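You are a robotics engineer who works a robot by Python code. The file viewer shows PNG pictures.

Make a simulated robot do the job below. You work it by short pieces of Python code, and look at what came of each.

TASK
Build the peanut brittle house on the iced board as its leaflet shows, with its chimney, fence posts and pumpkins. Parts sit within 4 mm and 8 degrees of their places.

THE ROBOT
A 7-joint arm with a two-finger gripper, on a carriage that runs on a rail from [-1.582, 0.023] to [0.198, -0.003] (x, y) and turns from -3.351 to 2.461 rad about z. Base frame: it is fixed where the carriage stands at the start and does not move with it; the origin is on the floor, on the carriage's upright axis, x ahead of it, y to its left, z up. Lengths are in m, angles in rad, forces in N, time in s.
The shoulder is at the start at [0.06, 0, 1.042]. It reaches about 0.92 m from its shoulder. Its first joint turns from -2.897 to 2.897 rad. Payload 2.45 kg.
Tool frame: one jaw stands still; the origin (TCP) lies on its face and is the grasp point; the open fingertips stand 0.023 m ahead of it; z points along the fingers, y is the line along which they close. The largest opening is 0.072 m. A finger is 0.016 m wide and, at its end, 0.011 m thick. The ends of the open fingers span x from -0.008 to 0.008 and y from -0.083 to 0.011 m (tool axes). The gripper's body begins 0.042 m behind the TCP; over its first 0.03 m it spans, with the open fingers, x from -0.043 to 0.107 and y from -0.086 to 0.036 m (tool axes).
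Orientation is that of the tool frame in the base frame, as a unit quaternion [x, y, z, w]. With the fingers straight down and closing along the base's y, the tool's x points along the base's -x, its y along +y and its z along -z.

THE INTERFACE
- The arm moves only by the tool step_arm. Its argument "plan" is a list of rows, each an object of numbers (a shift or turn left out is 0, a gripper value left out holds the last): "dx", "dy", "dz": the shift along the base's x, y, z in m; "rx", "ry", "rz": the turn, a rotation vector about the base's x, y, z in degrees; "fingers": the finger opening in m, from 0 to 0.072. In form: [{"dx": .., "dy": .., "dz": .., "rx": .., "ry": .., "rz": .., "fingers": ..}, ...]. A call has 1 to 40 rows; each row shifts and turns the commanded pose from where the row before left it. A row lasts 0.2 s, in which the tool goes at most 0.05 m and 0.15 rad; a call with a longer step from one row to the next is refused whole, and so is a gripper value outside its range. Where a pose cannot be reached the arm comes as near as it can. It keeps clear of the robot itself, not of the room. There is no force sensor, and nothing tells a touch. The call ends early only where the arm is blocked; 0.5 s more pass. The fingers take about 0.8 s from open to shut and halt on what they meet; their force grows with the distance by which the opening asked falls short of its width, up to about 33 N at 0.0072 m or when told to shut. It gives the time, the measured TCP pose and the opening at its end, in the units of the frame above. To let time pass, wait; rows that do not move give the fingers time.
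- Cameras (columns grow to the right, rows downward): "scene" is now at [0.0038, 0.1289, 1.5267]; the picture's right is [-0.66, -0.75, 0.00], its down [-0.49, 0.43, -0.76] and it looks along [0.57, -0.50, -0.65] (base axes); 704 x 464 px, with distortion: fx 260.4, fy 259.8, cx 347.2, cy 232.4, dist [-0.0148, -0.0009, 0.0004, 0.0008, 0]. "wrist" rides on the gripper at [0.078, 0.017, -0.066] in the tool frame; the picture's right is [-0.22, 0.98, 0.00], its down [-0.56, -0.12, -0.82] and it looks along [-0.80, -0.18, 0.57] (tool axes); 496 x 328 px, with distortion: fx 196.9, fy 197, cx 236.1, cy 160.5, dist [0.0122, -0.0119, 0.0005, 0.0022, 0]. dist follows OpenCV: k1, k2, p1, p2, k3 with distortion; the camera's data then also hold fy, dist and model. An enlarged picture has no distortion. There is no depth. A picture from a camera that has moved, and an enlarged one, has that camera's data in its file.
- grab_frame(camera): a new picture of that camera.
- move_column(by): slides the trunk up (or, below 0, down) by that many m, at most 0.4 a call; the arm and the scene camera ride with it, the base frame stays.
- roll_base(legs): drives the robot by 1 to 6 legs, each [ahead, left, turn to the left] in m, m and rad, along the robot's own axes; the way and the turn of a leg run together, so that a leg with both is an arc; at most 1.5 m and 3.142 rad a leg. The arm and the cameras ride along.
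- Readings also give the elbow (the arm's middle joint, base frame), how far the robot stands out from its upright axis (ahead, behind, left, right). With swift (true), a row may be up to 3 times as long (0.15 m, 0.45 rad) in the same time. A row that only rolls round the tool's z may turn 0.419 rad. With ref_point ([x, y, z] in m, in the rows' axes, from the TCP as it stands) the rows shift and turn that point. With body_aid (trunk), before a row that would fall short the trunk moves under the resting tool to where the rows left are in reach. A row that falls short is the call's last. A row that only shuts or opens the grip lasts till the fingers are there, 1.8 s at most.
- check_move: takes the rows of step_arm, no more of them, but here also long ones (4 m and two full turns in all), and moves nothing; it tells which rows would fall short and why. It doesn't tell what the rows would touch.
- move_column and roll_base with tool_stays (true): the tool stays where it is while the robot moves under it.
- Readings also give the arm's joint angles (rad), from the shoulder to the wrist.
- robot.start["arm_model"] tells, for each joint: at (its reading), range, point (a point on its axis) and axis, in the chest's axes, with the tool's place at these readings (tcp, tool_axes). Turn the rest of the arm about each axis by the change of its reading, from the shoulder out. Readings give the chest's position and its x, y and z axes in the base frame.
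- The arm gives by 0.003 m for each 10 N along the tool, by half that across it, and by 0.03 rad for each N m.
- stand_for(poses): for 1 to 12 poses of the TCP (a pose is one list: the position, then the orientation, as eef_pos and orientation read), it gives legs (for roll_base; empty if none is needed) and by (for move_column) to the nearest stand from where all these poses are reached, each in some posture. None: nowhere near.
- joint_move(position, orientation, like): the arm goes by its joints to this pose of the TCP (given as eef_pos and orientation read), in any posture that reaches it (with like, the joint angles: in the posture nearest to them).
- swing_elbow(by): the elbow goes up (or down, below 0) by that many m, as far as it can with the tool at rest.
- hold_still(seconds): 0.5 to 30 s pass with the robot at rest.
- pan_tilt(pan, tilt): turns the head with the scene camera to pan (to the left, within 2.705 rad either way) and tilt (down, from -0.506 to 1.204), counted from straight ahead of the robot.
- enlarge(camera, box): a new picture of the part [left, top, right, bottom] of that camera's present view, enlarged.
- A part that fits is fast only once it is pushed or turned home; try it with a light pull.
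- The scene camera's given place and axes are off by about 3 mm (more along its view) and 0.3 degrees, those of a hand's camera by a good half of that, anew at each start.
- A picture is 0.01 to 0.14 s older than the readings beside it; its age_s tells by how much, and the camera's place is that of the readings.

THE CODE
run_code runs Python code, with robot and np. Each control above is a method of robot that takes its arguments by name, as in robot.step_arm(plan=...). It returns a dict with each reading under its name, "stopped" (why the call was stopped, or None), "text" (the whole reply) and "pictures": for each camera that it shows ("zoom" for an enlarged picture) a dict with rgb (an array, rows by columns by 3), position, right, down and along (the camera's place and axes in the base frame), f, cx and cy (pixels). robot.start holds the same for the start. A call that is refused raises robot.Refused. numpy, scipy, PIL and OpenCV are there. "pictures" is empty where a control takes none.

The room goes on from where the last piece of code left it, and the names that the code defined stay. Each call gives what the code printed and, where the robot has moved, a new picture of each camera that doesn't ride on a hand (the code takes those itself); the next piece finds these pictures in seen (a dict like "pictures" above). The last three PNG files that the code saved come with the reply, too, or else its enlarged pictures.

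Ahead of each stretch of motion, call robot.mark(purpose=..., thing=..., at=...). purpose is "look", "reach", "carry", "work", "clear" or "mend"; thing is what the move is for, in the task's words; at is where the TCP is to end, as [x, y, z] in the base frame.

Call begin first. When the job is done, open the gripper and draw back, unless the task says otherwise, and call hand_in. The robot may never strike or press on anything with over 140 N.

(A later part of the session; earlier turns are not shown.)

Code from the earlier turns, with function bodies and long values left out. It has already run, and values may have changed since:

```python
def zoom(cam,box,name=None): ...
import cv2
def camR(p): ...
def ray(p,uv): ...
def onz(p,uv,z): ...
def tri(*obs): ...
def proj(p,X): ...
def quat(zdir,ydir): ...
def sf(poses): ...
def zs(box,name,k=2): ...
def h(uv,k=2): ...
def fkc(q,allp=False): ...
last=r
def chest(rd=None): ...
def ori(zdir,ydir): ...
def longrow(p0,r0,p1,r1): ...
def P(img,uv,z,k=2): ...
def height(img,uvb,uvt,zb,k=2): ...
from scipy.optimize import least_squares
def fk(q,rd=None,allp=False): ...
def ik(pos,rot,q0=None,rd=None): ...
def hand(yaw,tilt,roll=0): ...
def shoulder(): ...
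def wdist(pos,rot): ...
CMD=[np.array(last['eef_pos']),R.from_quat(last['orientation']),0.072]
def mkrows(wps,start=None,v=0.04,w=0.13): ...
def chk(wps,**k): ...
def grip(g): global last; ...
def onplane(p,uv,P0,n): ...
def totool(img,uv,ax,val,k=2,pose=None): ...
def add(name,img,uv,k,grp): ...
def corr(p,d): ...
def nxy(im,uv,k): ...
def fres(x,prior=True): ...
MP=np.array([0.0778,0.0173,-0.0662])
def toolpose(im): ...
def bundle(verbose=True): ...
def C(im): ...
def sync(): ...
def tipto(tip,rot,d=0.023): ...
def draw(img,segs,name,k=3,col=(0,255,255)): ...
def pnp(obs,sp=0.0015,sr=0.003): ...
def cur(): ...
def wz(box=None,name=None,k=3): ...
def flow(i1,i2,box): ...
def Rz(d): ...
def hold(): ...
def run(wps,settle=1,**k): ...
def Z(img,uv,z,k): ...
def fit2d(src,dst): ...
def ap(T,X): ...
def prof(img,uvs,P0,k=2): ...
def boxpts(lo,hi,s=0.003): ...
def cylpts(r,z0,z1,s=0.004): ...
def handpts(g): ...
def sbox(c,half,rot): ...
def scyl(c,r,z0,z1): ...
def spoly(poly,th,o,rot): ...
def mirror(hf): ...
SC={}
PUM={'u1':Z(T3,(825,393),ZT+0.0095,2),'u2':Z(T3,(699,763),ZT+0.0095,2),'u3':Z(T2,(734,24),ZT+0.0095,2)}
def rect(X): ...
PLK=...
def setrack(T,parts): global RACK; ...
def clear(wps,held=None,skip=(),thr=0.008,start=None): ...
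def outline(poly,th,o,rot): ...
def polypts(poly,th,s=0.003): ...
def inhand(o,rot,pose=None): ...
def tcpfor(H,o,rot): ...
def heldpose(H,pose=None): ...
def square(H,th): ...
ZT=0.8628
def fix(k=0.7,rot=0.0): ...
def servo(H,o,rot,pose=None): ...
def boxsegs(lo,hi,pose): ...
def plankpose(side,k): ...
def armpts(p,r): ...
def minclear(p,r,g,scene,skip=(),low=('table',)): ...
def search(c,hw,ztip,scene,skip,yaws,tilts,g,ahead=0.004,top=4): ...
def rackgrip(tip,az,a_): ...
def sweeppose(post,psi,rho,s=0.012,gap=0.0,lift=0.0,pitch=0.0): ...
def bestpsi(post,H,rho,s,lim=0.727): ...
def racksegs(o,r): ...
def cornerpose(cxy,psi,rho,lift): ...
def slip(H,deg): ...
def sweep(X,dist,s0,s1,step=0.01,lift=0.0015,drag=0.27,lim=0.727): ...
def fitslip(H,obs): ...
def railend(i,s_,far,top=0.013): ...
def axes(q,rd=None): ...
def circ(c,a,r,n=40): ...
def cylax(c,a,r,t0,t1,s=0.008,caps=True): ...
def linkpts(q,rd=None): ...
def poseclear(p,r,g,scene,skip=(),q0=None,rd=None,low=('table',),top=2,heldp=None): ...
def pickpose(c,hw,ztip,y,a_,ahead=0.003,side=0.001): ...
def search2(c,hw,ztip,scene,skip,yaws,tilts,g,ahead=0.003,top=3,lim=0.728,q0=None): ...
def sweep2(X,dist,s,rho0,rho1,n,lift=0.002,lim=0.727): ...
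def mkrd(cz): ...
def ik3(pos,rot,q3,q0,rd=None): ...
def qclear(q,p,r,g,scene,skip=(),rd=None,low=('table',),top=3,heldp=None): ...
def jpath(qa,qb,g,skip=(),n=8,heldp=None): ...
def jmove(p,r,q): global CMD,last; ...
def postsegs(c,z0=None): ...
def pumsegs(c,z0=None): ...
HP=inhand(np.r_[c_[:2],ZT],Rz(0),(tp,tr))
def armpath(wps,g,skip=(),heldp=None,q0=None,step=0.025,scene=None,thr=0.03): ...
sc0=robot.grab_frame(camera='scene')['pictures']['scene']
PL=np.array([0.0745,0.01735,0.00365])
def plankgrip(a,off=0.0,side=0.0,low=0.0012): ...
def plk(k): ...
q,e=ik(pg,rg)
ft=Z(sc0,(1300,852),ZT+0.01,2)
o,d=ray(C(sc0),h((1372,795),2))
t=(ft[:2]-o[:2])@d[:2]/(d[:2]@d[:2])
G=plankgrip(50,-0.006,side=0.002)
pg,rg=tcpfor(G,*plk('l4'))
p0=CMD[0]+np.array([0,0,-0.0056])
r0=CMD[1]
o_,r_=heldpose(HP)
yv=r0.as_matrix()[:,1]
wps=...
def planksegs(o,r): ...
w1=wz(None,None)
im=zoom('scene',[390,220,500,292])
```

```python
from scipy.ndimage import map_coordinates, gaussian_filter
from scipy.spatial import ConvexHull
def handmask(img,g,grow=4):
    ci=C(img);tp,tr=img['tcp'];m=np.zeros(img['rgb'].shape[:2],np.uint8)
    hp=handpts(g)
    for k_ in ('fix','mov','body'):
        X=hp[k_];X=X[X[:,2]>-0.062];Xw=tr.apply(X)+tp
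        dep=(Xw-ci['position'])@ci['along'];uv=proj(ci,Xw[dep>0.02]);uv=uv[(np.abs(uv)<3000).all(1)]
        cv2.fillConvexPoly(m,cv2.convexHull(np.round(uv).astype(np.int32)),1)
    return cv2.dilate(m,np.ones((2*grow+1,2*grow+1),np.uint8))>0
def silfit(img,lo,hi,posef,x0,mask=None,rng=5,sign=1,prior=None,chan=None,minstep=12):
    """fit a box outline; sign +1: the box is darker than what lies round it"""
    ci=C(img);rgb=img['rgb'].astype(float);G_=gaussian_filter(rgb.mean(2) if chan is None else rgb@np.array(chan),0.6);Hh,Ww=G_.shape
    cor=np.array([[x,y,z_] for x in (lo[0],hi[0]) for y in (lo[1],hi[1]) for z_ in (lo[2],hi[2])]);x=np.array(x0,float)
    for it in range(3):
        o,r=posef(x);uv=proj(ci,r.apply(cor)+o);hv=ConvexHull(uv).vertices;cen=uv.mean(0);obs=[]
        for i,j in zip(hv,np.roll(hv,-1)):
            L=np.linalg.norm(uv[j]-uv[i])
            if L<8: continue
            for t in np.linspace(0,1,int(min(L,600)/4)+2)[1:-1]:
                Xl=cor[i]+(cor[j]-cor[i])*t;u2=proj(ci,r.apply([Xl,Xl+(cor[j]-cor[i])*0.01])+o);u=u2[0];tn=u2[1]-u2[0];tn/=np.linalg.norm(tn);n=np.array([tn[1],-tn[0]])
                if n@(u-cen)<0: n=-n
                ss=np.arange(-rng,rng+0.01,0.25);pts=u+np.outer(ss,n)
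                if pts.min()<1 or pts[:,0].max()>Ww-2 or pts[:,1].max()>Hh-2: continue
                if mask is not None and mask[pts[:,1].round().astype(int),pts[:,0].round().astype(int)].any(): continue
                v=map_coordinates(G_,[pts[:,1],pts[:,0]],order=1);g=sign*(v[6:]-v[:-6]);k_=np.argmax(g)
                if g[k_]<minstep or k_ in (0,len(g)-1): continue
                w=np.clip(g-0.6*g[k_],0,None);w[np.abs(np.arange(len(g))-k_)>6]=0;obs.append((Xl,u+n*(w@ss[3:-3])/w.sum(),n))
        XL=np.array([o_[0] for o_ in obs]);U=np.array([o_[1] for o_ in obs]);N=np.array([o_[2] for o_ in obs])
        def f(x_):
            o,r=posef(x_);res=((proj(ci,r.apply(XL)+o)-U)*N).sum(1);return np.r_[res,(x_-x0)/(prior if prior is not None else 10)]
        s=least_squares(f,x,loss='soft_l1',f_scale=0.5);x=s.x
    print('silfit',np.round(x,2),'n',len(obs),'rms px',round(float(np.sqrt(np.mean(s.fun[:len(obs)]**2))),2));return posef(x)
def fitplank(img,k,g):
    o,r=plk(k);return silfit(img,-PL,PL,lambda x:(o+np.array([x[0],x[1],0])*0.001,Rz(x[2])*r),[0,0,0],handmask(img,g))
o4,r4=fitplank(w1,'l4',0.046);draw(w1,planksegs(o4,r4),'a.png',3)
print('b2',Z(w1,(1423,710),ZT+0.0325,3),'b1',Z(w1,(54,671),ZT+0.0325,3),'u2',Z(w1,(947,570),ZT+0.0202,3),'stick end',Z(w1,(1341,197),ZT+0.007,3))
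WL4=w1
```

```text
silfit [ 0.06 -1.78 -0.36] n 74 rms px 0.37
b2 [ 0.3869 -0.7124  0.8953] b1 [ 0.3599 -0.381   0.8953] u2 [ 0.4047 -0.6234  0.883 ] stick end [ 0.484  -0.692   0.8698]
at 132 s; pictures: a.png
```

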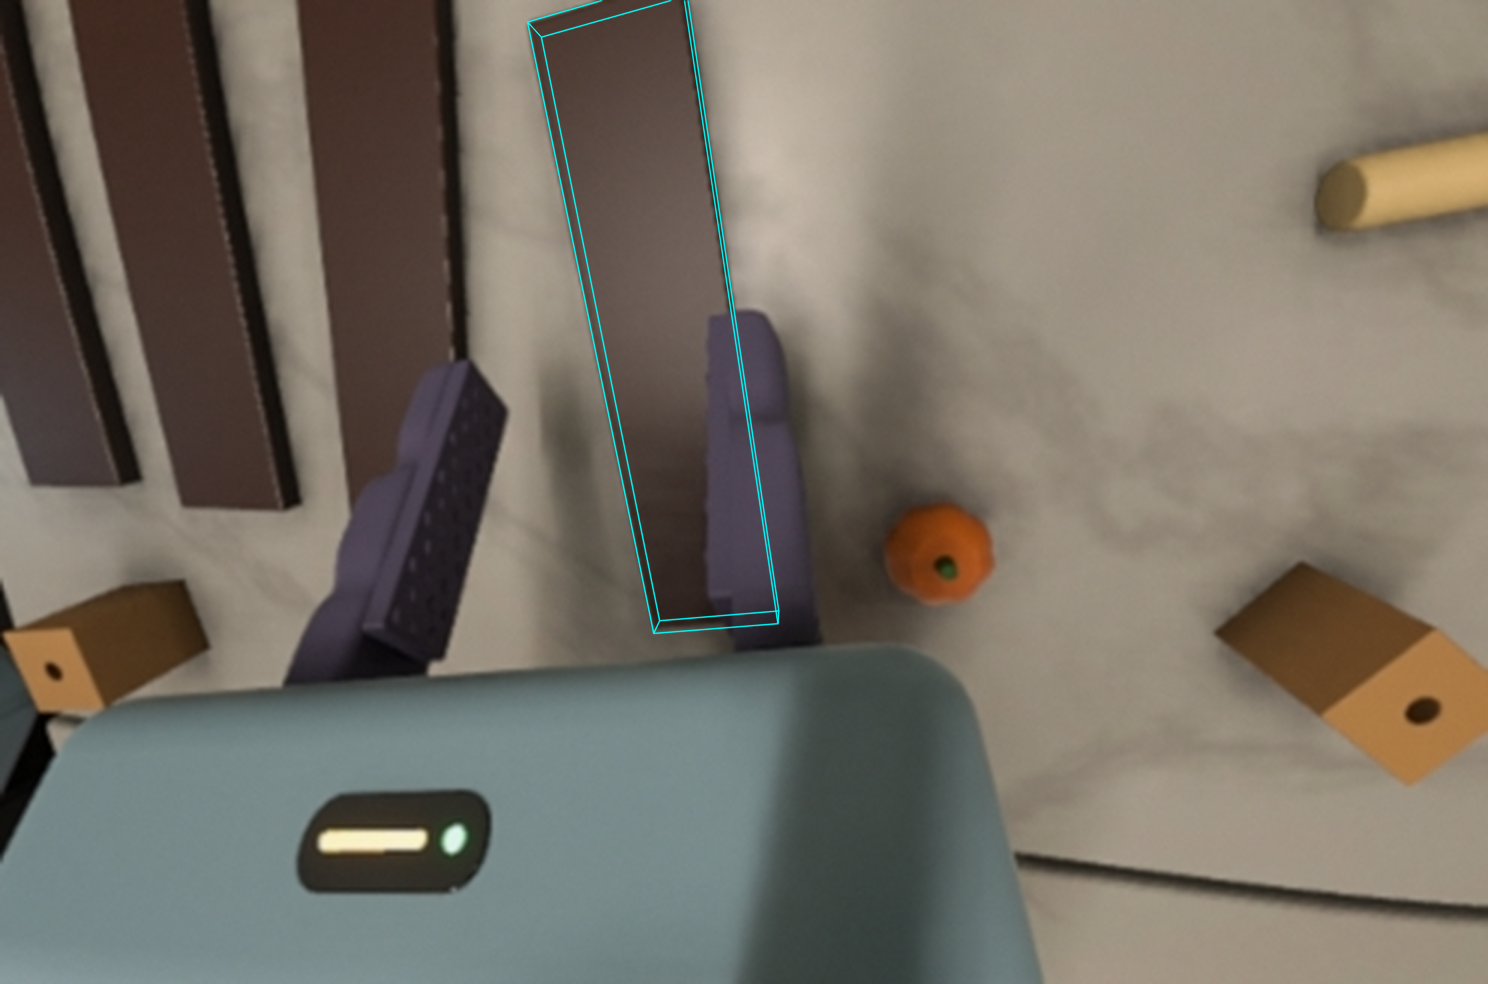

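```python
G=plankgrip(50,-0.006,side=0.002,low=0.0012)
pc,rc=servo(G,o4,r4);pc[2]=tcpfor(G,o4,r4)[0][2]+0.0005
run([(pc+np.array([0,0,0.012]),rc,None,0.018),(pc,rc,None,0.012)])
tp,tr=cur();print('low corner',(tp+tr.apply([-0.008,0,0.023]))[2]-ZT,'plank in hand',inhand(o4,r4)[0],G[0])
w1=wz(None,None);draw(w1,planksegs(o4,r4),'a.png',3)
im=zs([440,250,490,283],'b.png',2)
```

```text
t 133.4 pos [ 0.4376 -0.5789  0.8882] err mm [-0.2  0.2  0.9] rot err deg [-0.05 -0.19  0.05] gap 0.046 q [1.422, 1.508, 1.452, 1.607, 2.461, -1.114, -0.599] elbow [0.0591, -0.4073, 1.0641] chest z 1.0439
low corner 0.0026020753350566306 plank in hand [-0.0005 -0.0207  0.0278] [-0.0007 -0.0193  0.0259]
at 133 s; pictures: scene, a.png, b.png
```

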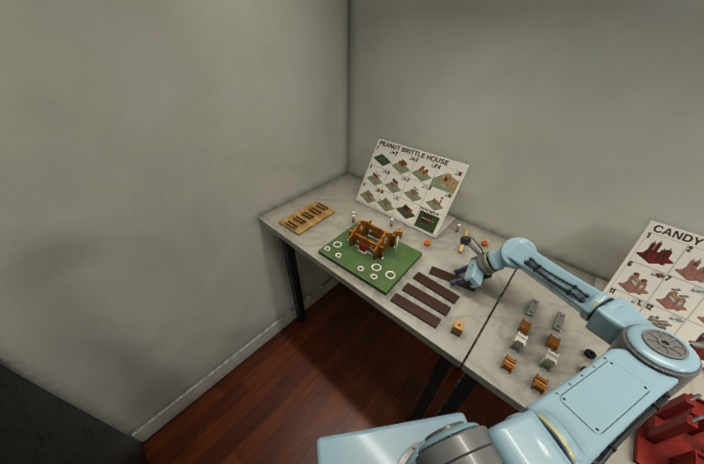

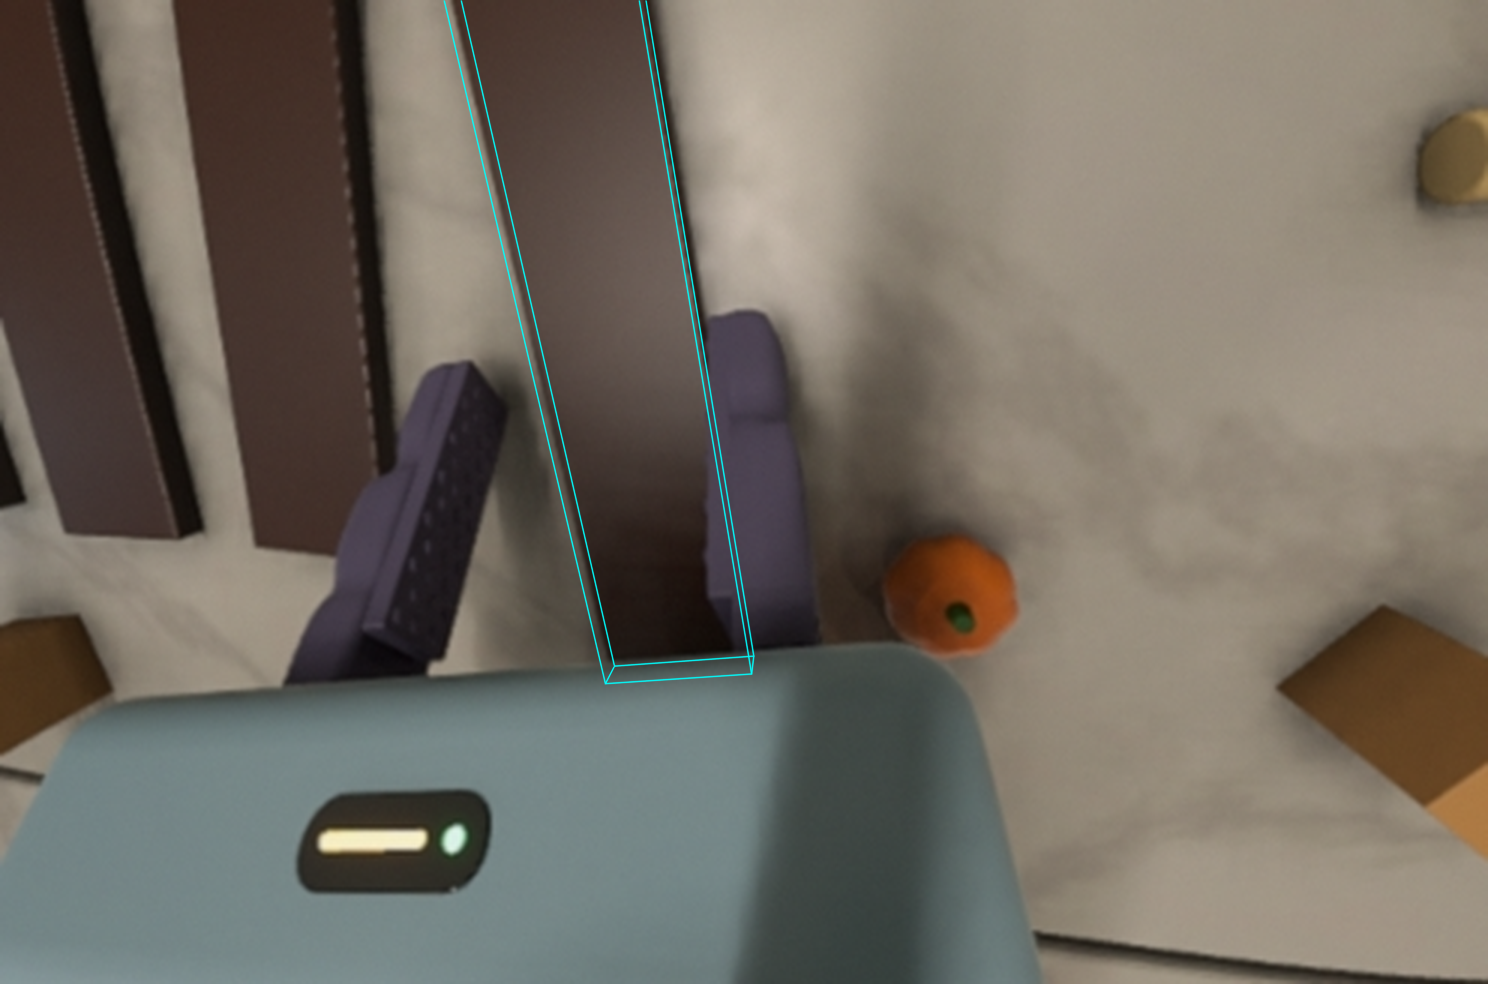

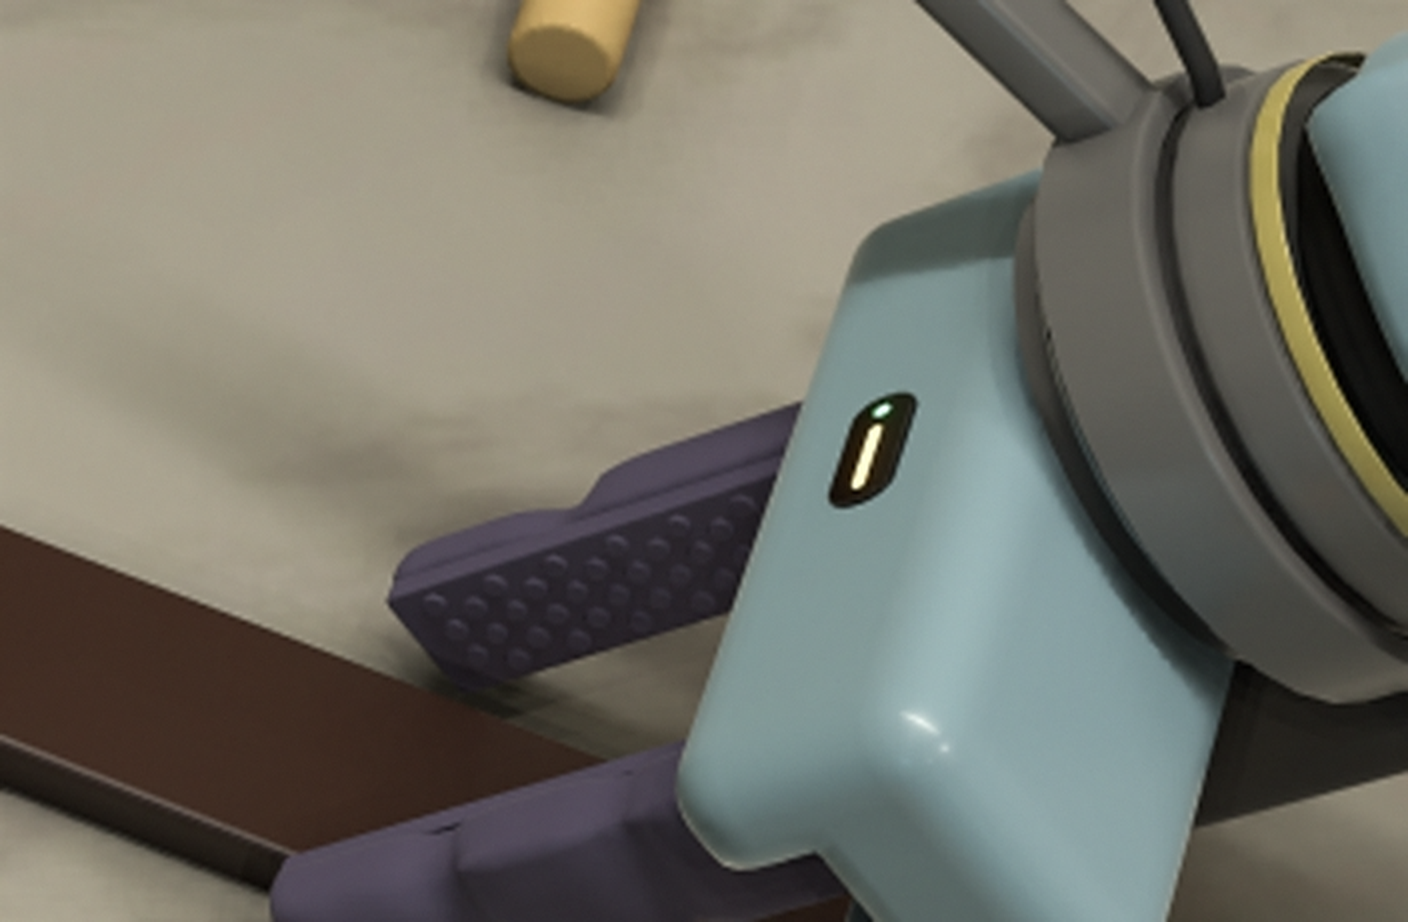

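```python
def fingsegs(g,pose=None):
    pose=pose or cur();return boxsegs((-0.008,0,-0.015),(0.008,0.011,0.023),pose)+boxsegs((-0.008,-g-0.011,-0.015),(0.008,-g,0.023),pose)
o4b,r4b=silfit(w1,-PL,PL,lambda x:(o4+np.array([x[0],x[1],x[3]])*0.001,Rz(x[2])*r4),[0,0,0,0],handmask(w1,0.046),prior=np.array([1,10,10,3]))
draw(im,fingsegs(0.046)+planksegs(o4b,r4b),'b.png',2)
print(inhand(o4b,r4b)[0])
```

```text
silfit [ 0.   -1.9   0.16  0.77] n 76 rms px 0.12
[-0.0003 -0.0188  0.027 ]
at 133 s; pictures: b.png
```

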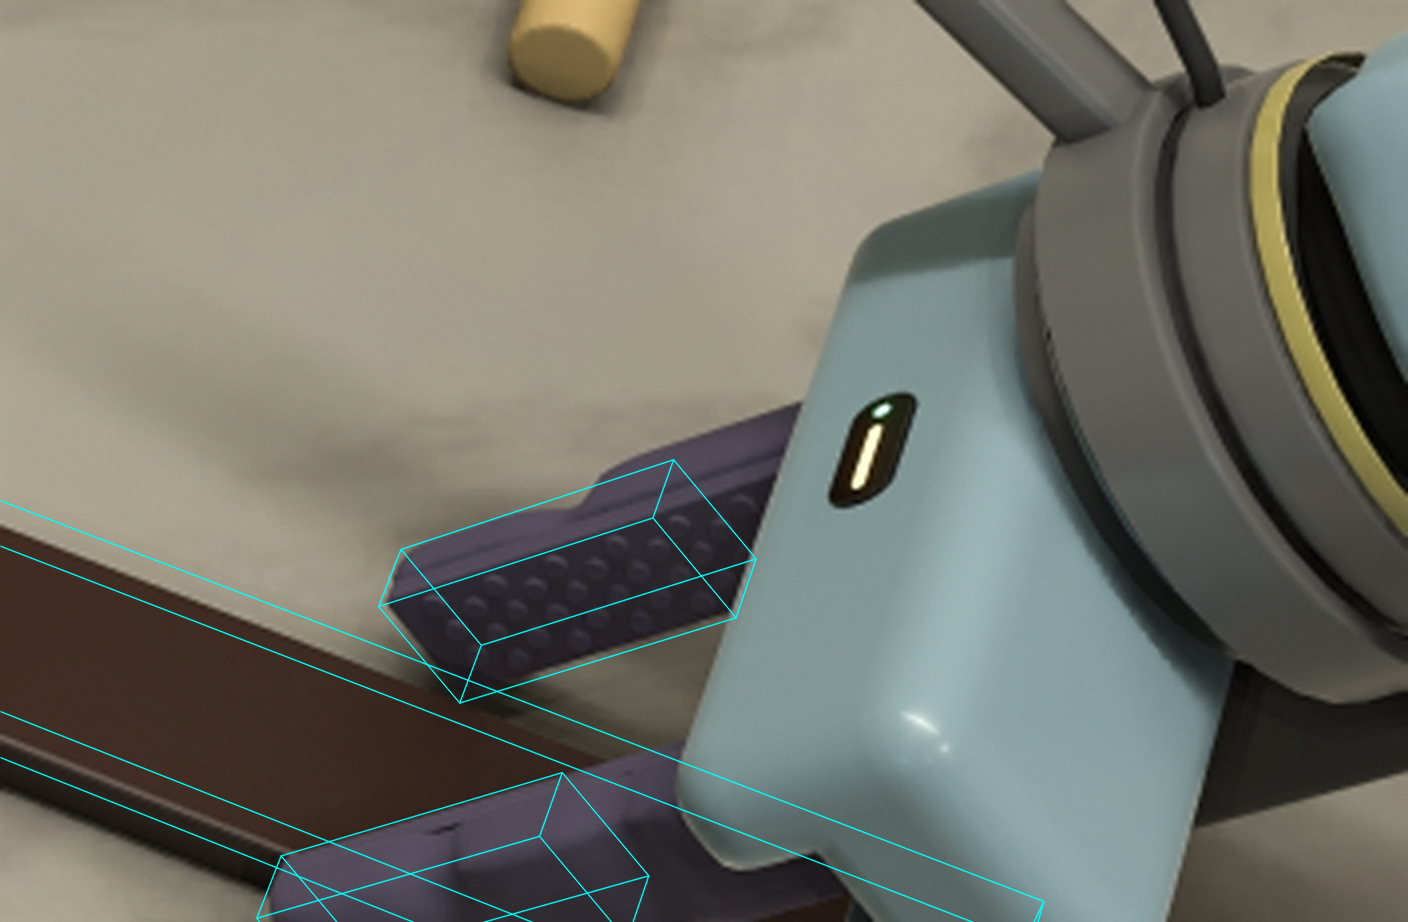

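```python
print('eef',last['eef_pos'],'cam',toolpose(robot.grab_frame(camera='wrist')['pictures']['wrist'])[0],'fk',fk(np.array(last['joint angles']))[0],'cmd',CMD[0])
print('hover',WL4['tcp'][0],WL4['cmd'][0])
print(MP)
draw(w1,fingsegs(0.046)+sum([planksegs(*plk(k_)) for k_ in PLK],[]),'a.png',3)
im2=zoom('scene',[385,235,510,345]);draw(im2,fingsegs(0.046)+sum([planksegs(*plk(k_)) for k_ in PLK],[]),'b.png',2)
```

```text
eef [0.4375, -0.5786, 0.8886] cam [ 0.4374 -0.5796  0.8883] fk [ 0.4379 -0.5781  0.8887] cmd [ 0.4378 -0.579   0.8873]
hover [ 0.4392 -0.5739  0.9158] [ 0.4385 -0.5756  0.9168]
[ 0.0778  0.0173 -0.0662]
at 133 s; pictures: a.png, b.png
```

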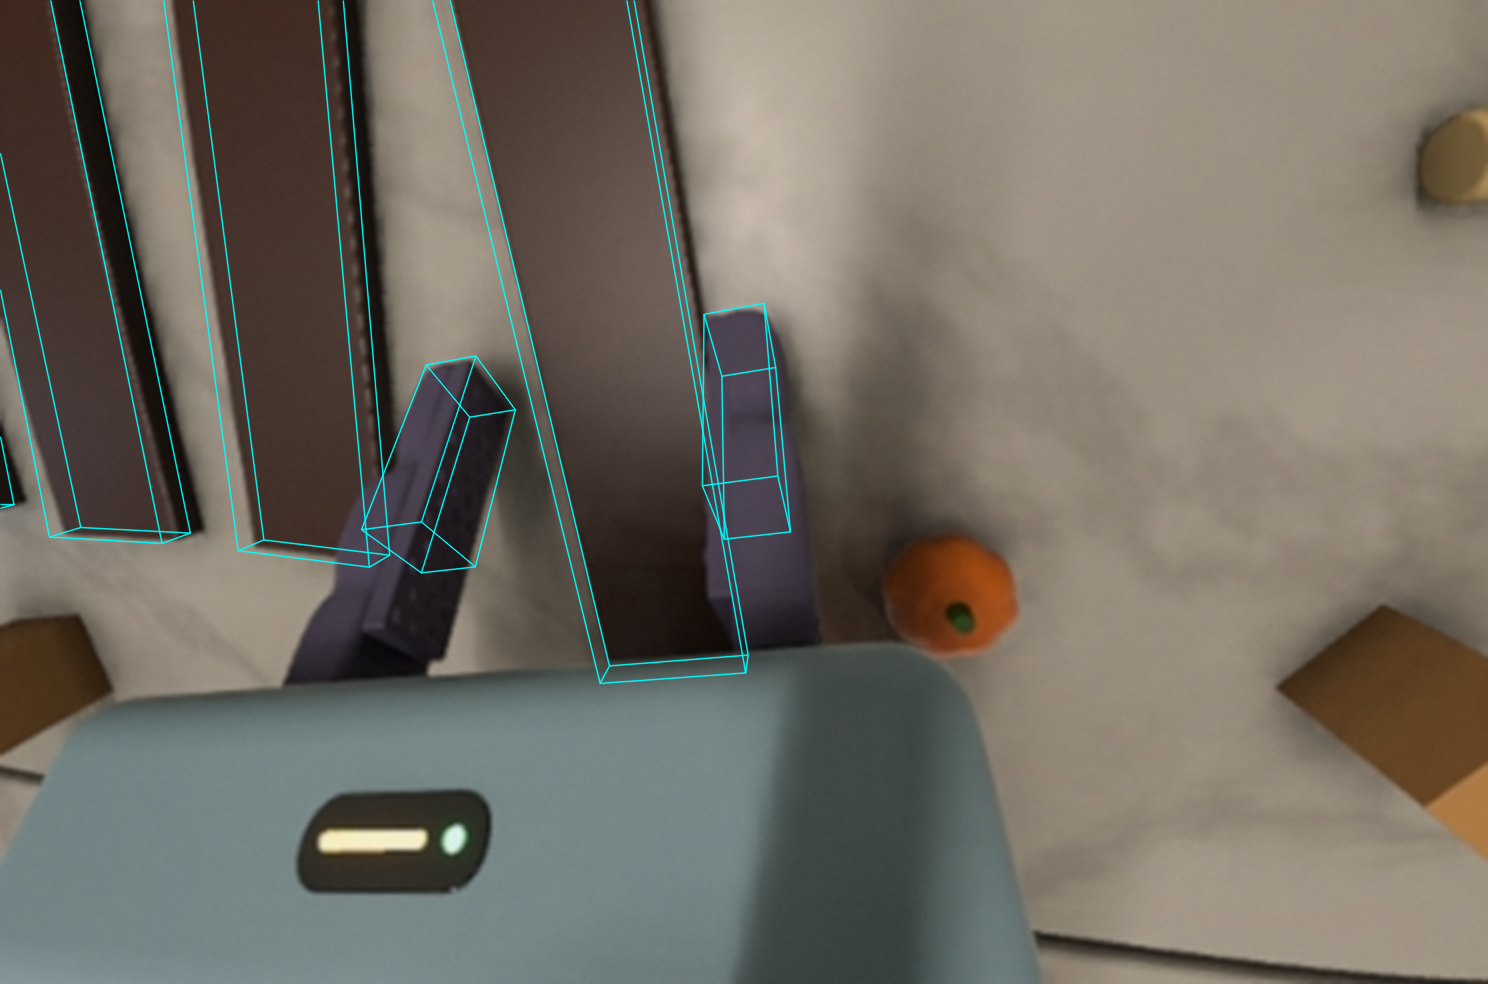

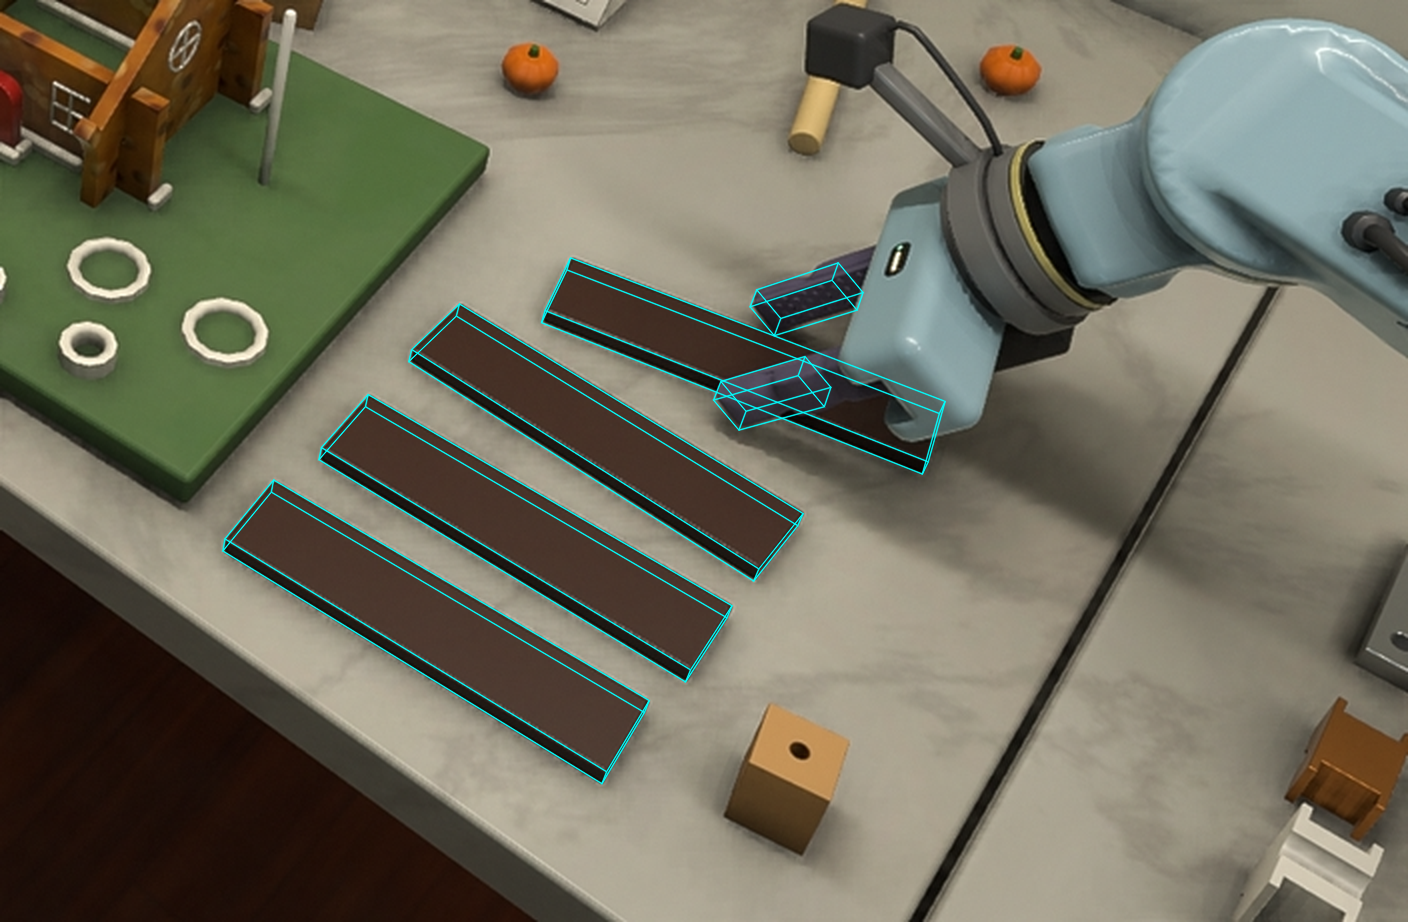

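```python
def shifted(img,d):
    p=dict(img);p['position']=np.array(img['position'])+d;p['tcp']=(img['tcp'][0]+d,img['tcp'][1]);return p
def cornerfit(img,obs,k=3,rot=False):
    def f(x):
        ci=C(shifted(img,x[:3]*0.001));return np.concatenate([proj(ci,X_)[0]-h(uv,k) for X_,uv in obs])
    s=least_squares(f,np.zeros(3));print('offset mm',np.round(s.x,2),'res',np.round(s.fun,1));return s.x*0.001
pc_=lambda k_,sx,sy,sz:plk(k_)[0]+plk(k_)[1].apply(PL*np.array([sx,sy,sz]))
obs=[(pc_('l2',-1,1,1),(65,531)),(pc_('l2',-1,-1,1),(179,538)),(pc_('l2',-1,-1,-1),(202,529)),(pc_('l3',-1,1,1),(255,546)),(pc_('l1',-1,-1,-1),(25,499))]
s2=[Z(im2,(799,750),ZT+0.0325,2)];print(s2)
sc1=zs([440,215,520,268],'b.png',2)
d=cornerfit(w1,obs)
print(tri((C(shifted(w1,d)),h((709,317),3)),(C(im),h((388,600),2))),'model',w1['tcp'][0]+w1['tcp'][1].apply([0.008,0.0008,0.023]))
# the two wrist views against each other
for nm,a,b in (('u2 stem',(947,570),(962,620)),('b2 foot',(1215,632),(1278,687)),('b2 foot2',(1301,562),(1383,605)),('b1 foot',(209,647),(113,690)),('l2',(299,502),(202,529)),('l2 top',(182,506),(65,531))):
    print(nm,tri((C(WL4),h(a,3)),(C(w1),h(b,3))),Z(WL4,a,ZT,3),Z(w1,b,ZT,3))
```

```text
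[array([ 0.359 , -0.3798,  0.8953])]
offset mm [-1.43  4.52  0.36] res [-0.6  0.3 -0.6  0.   1.  -0.3 -0.2 -0.2  0.5  0.2]
(array([ 0.4564, -0.5721,  0.8802]), [0.3, 0.3]) model [ 0.4583 -0.5759  0.8757]
u2 stem (array([ 0.4066, -0.6227,  0.8874]), [0.5, 0.5]) [ 0.3963 -0.629   0.8628] [ 0.3941 -0.631   0.8628]
b2 foot (array([ 0.3869, -0.6914,  0.8674]), [0.1, 0.1]) [ 0.3845 -0.6946  0.8628] [ 0.3842 -0.6954  0.8628]
b2 foot2 (array([ 0.4057, -0.7065,  0.8659]), [0.0, 0.0]) [ 0.4046 -0.7091  0.8628] [ 0.4043 -0.7095  0.8628]
b1 foot (array([ 0.3434, -0.3846,  0.854 ]), [0.6, 0.6]) [ 0.3503 -0.3956  0.8628] [ 0.3505 -0.3987  0.8628]
l2 (array([ 0.4   , -0.4315,  0.8535]), [0.7, 0.7]) [ 0.4041 -0.4403  0.8628] [ 0.4035 -0.4428  0.8628]
l2 top (array([ 0.3996, -0.3962,  0.8613]), [0.2, 0.2]) [ 0.4003 -0.398   0.8628] [ 0.4001 -0.3985  0.8628]
at 133 s; pictures: b.png
```

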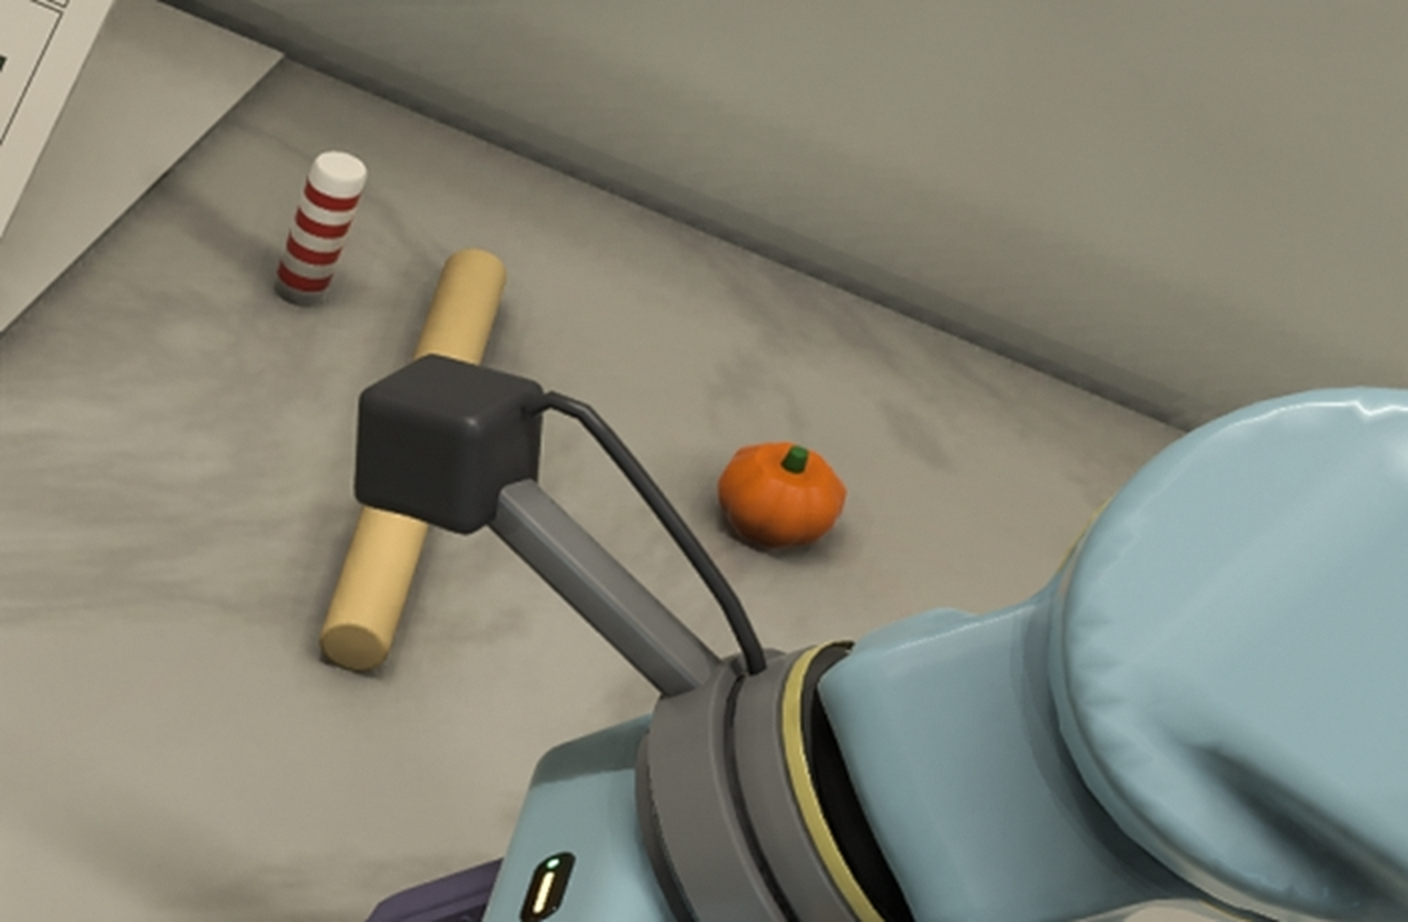

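```python
wA=w1;imA=im
run([(CMD[0]+np.array([0,0.0004,-0.0036]),CMD[1],None,0.004)])
print('eef',last['eef_pos'],'cam',toolpose(robot.grab_frame(camera='wrist')['pictures']['wrist'])[0],'fk',fk(np.array(last['joint angles']))[0],'cmd',CMD[0])
w1=wz(None,None);draw(w1,fingsegs(0.046)+sum([planksegs(*plk(k_)) for k_ in PLK],[]),'a.png',3)
im=zs([440,250,490,283],'b.png',2)
o4b,r4b=silfit(w1,-PL,PL,lambda x:(o4+np.array([x[0],x[1],x[3]])*0.001,Rz(x[2])*r4),[0,0,0,0],handmask(w1,0.046),prior=np.array([1,10,10,3]))
wzz=wz([140,90,280,183],'c.png',3)
```

```text
t 134.0 pos [ 0.4381 -0.5789  0.8835] err mm [ 0.3 -0.2 -0.2] rot err deg [-0.11 -0.16  0.13] gap 0.046 q [1.422, 1.515, 1.449, 1.607, 2.452, -1.11, -0.602] elbow [0.0622, -0.4092, 1.0627] chest z 1.0439
eef [0.4388, -0.5785, 0.8841] cam [ 0.4379 -0.5797  0.883 ] fk [ 0.4377 -0.5782  0.8845] cmd [ 0.4378 -0.5786  0.8837]
silfit [ 0.   -2.06  0.23  0.34] n 71 rms px 0.14
at 134 s; pictures: scene, a.png, b.png, c.png
```

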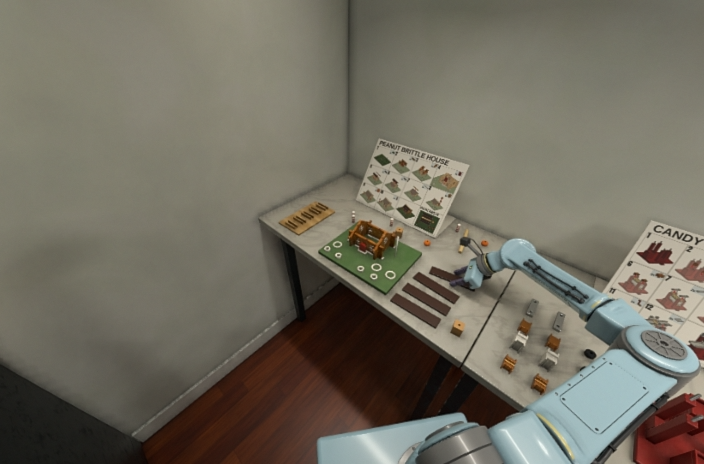

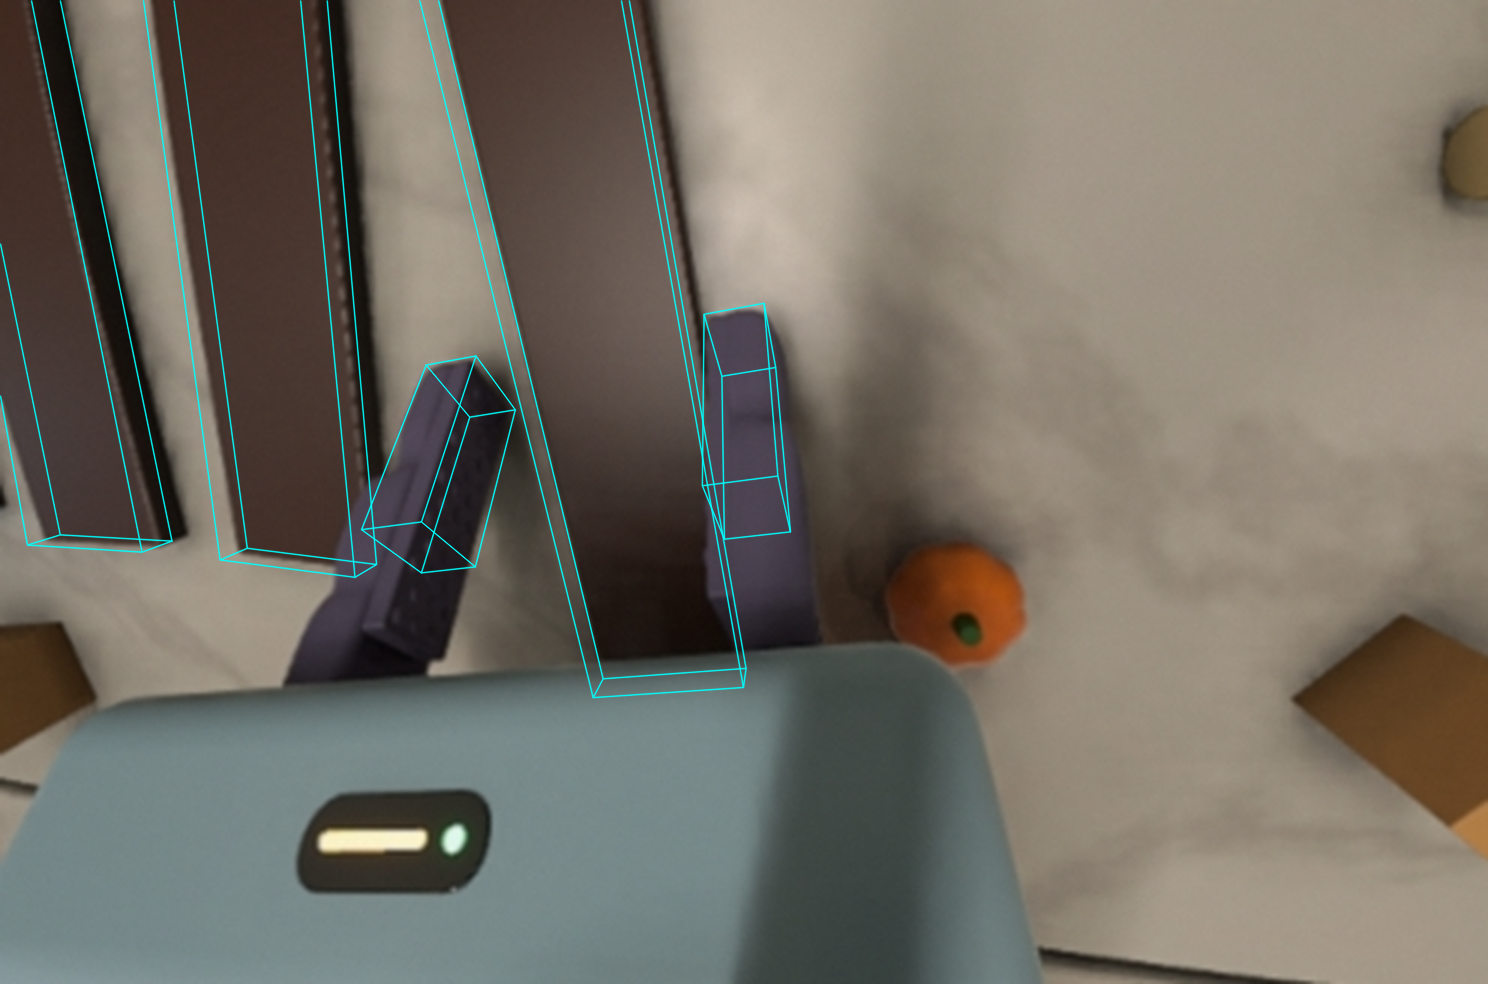

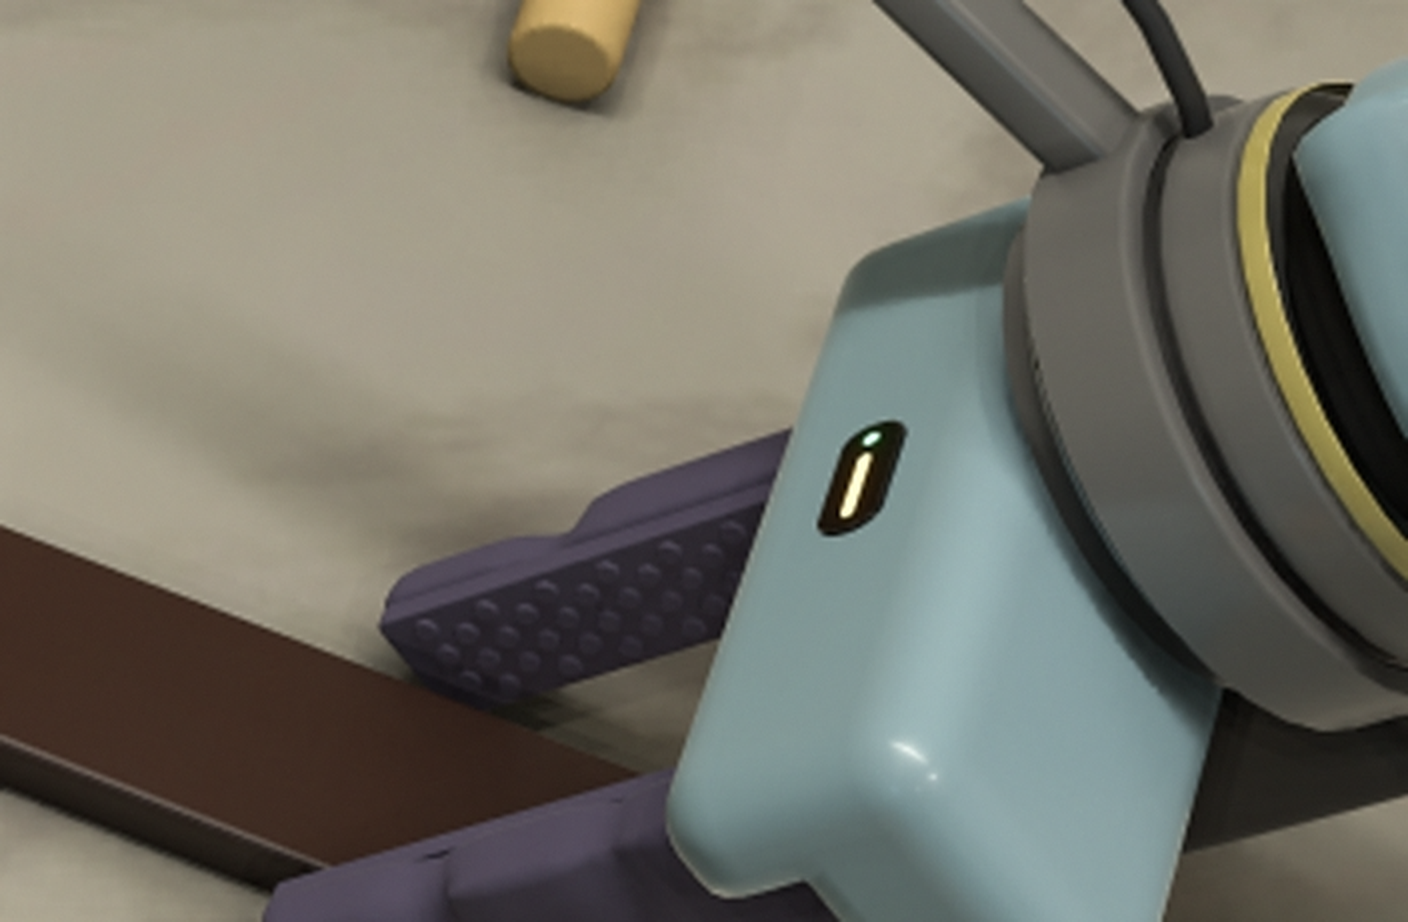

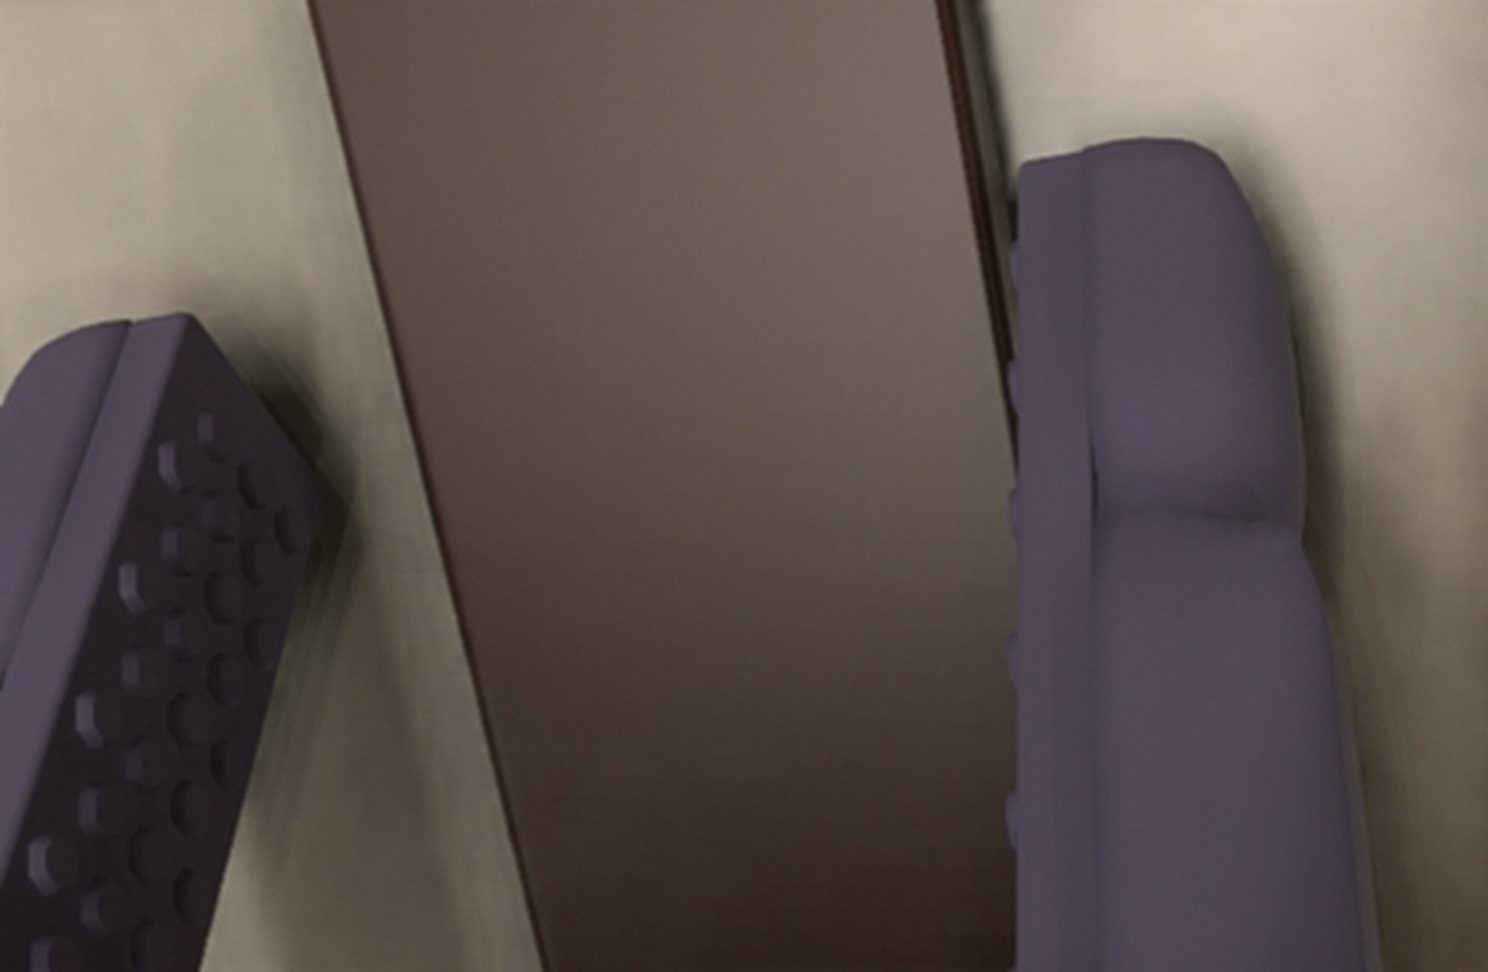

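```python
grip(0.030)
w1=wz(None,None)
o4c,r4c=silfit(w1,-PL,PL,lambda x:(o4b+np.array([x[0],x[1],x[3]])*0.001,Rz(x[2])*r4b),[0,0,0,0],handmask(w1,0.034),prior=np.array([1,10,10,3]))
draw(w1,planksegs(o4c,r4c),'a.png',3)
print(inhand(o4c,r4c))
im=zs([420,250,490,296],'b.png',2)
```

```text
gap 0.0348 err mm [ 0.3 -0.1 -0.2] rot err deg [-0.12 -0.16  0.1 ] None
silfit [ 0.   -2.14  0.17 -0.04] n 50 rms px 0.14
[array([ 0.0018, -0.0166,  0.0231]), Rotation.from_matrix(array([[ 0.768 ,  0.0006,  0.6405],
                            [-0.0026, -1.    ,  0.0041],
                            [ 0.6405, -0.0048, -0.768 ]]))]
at 135 s; pictures: scene, a.png, b.png
```

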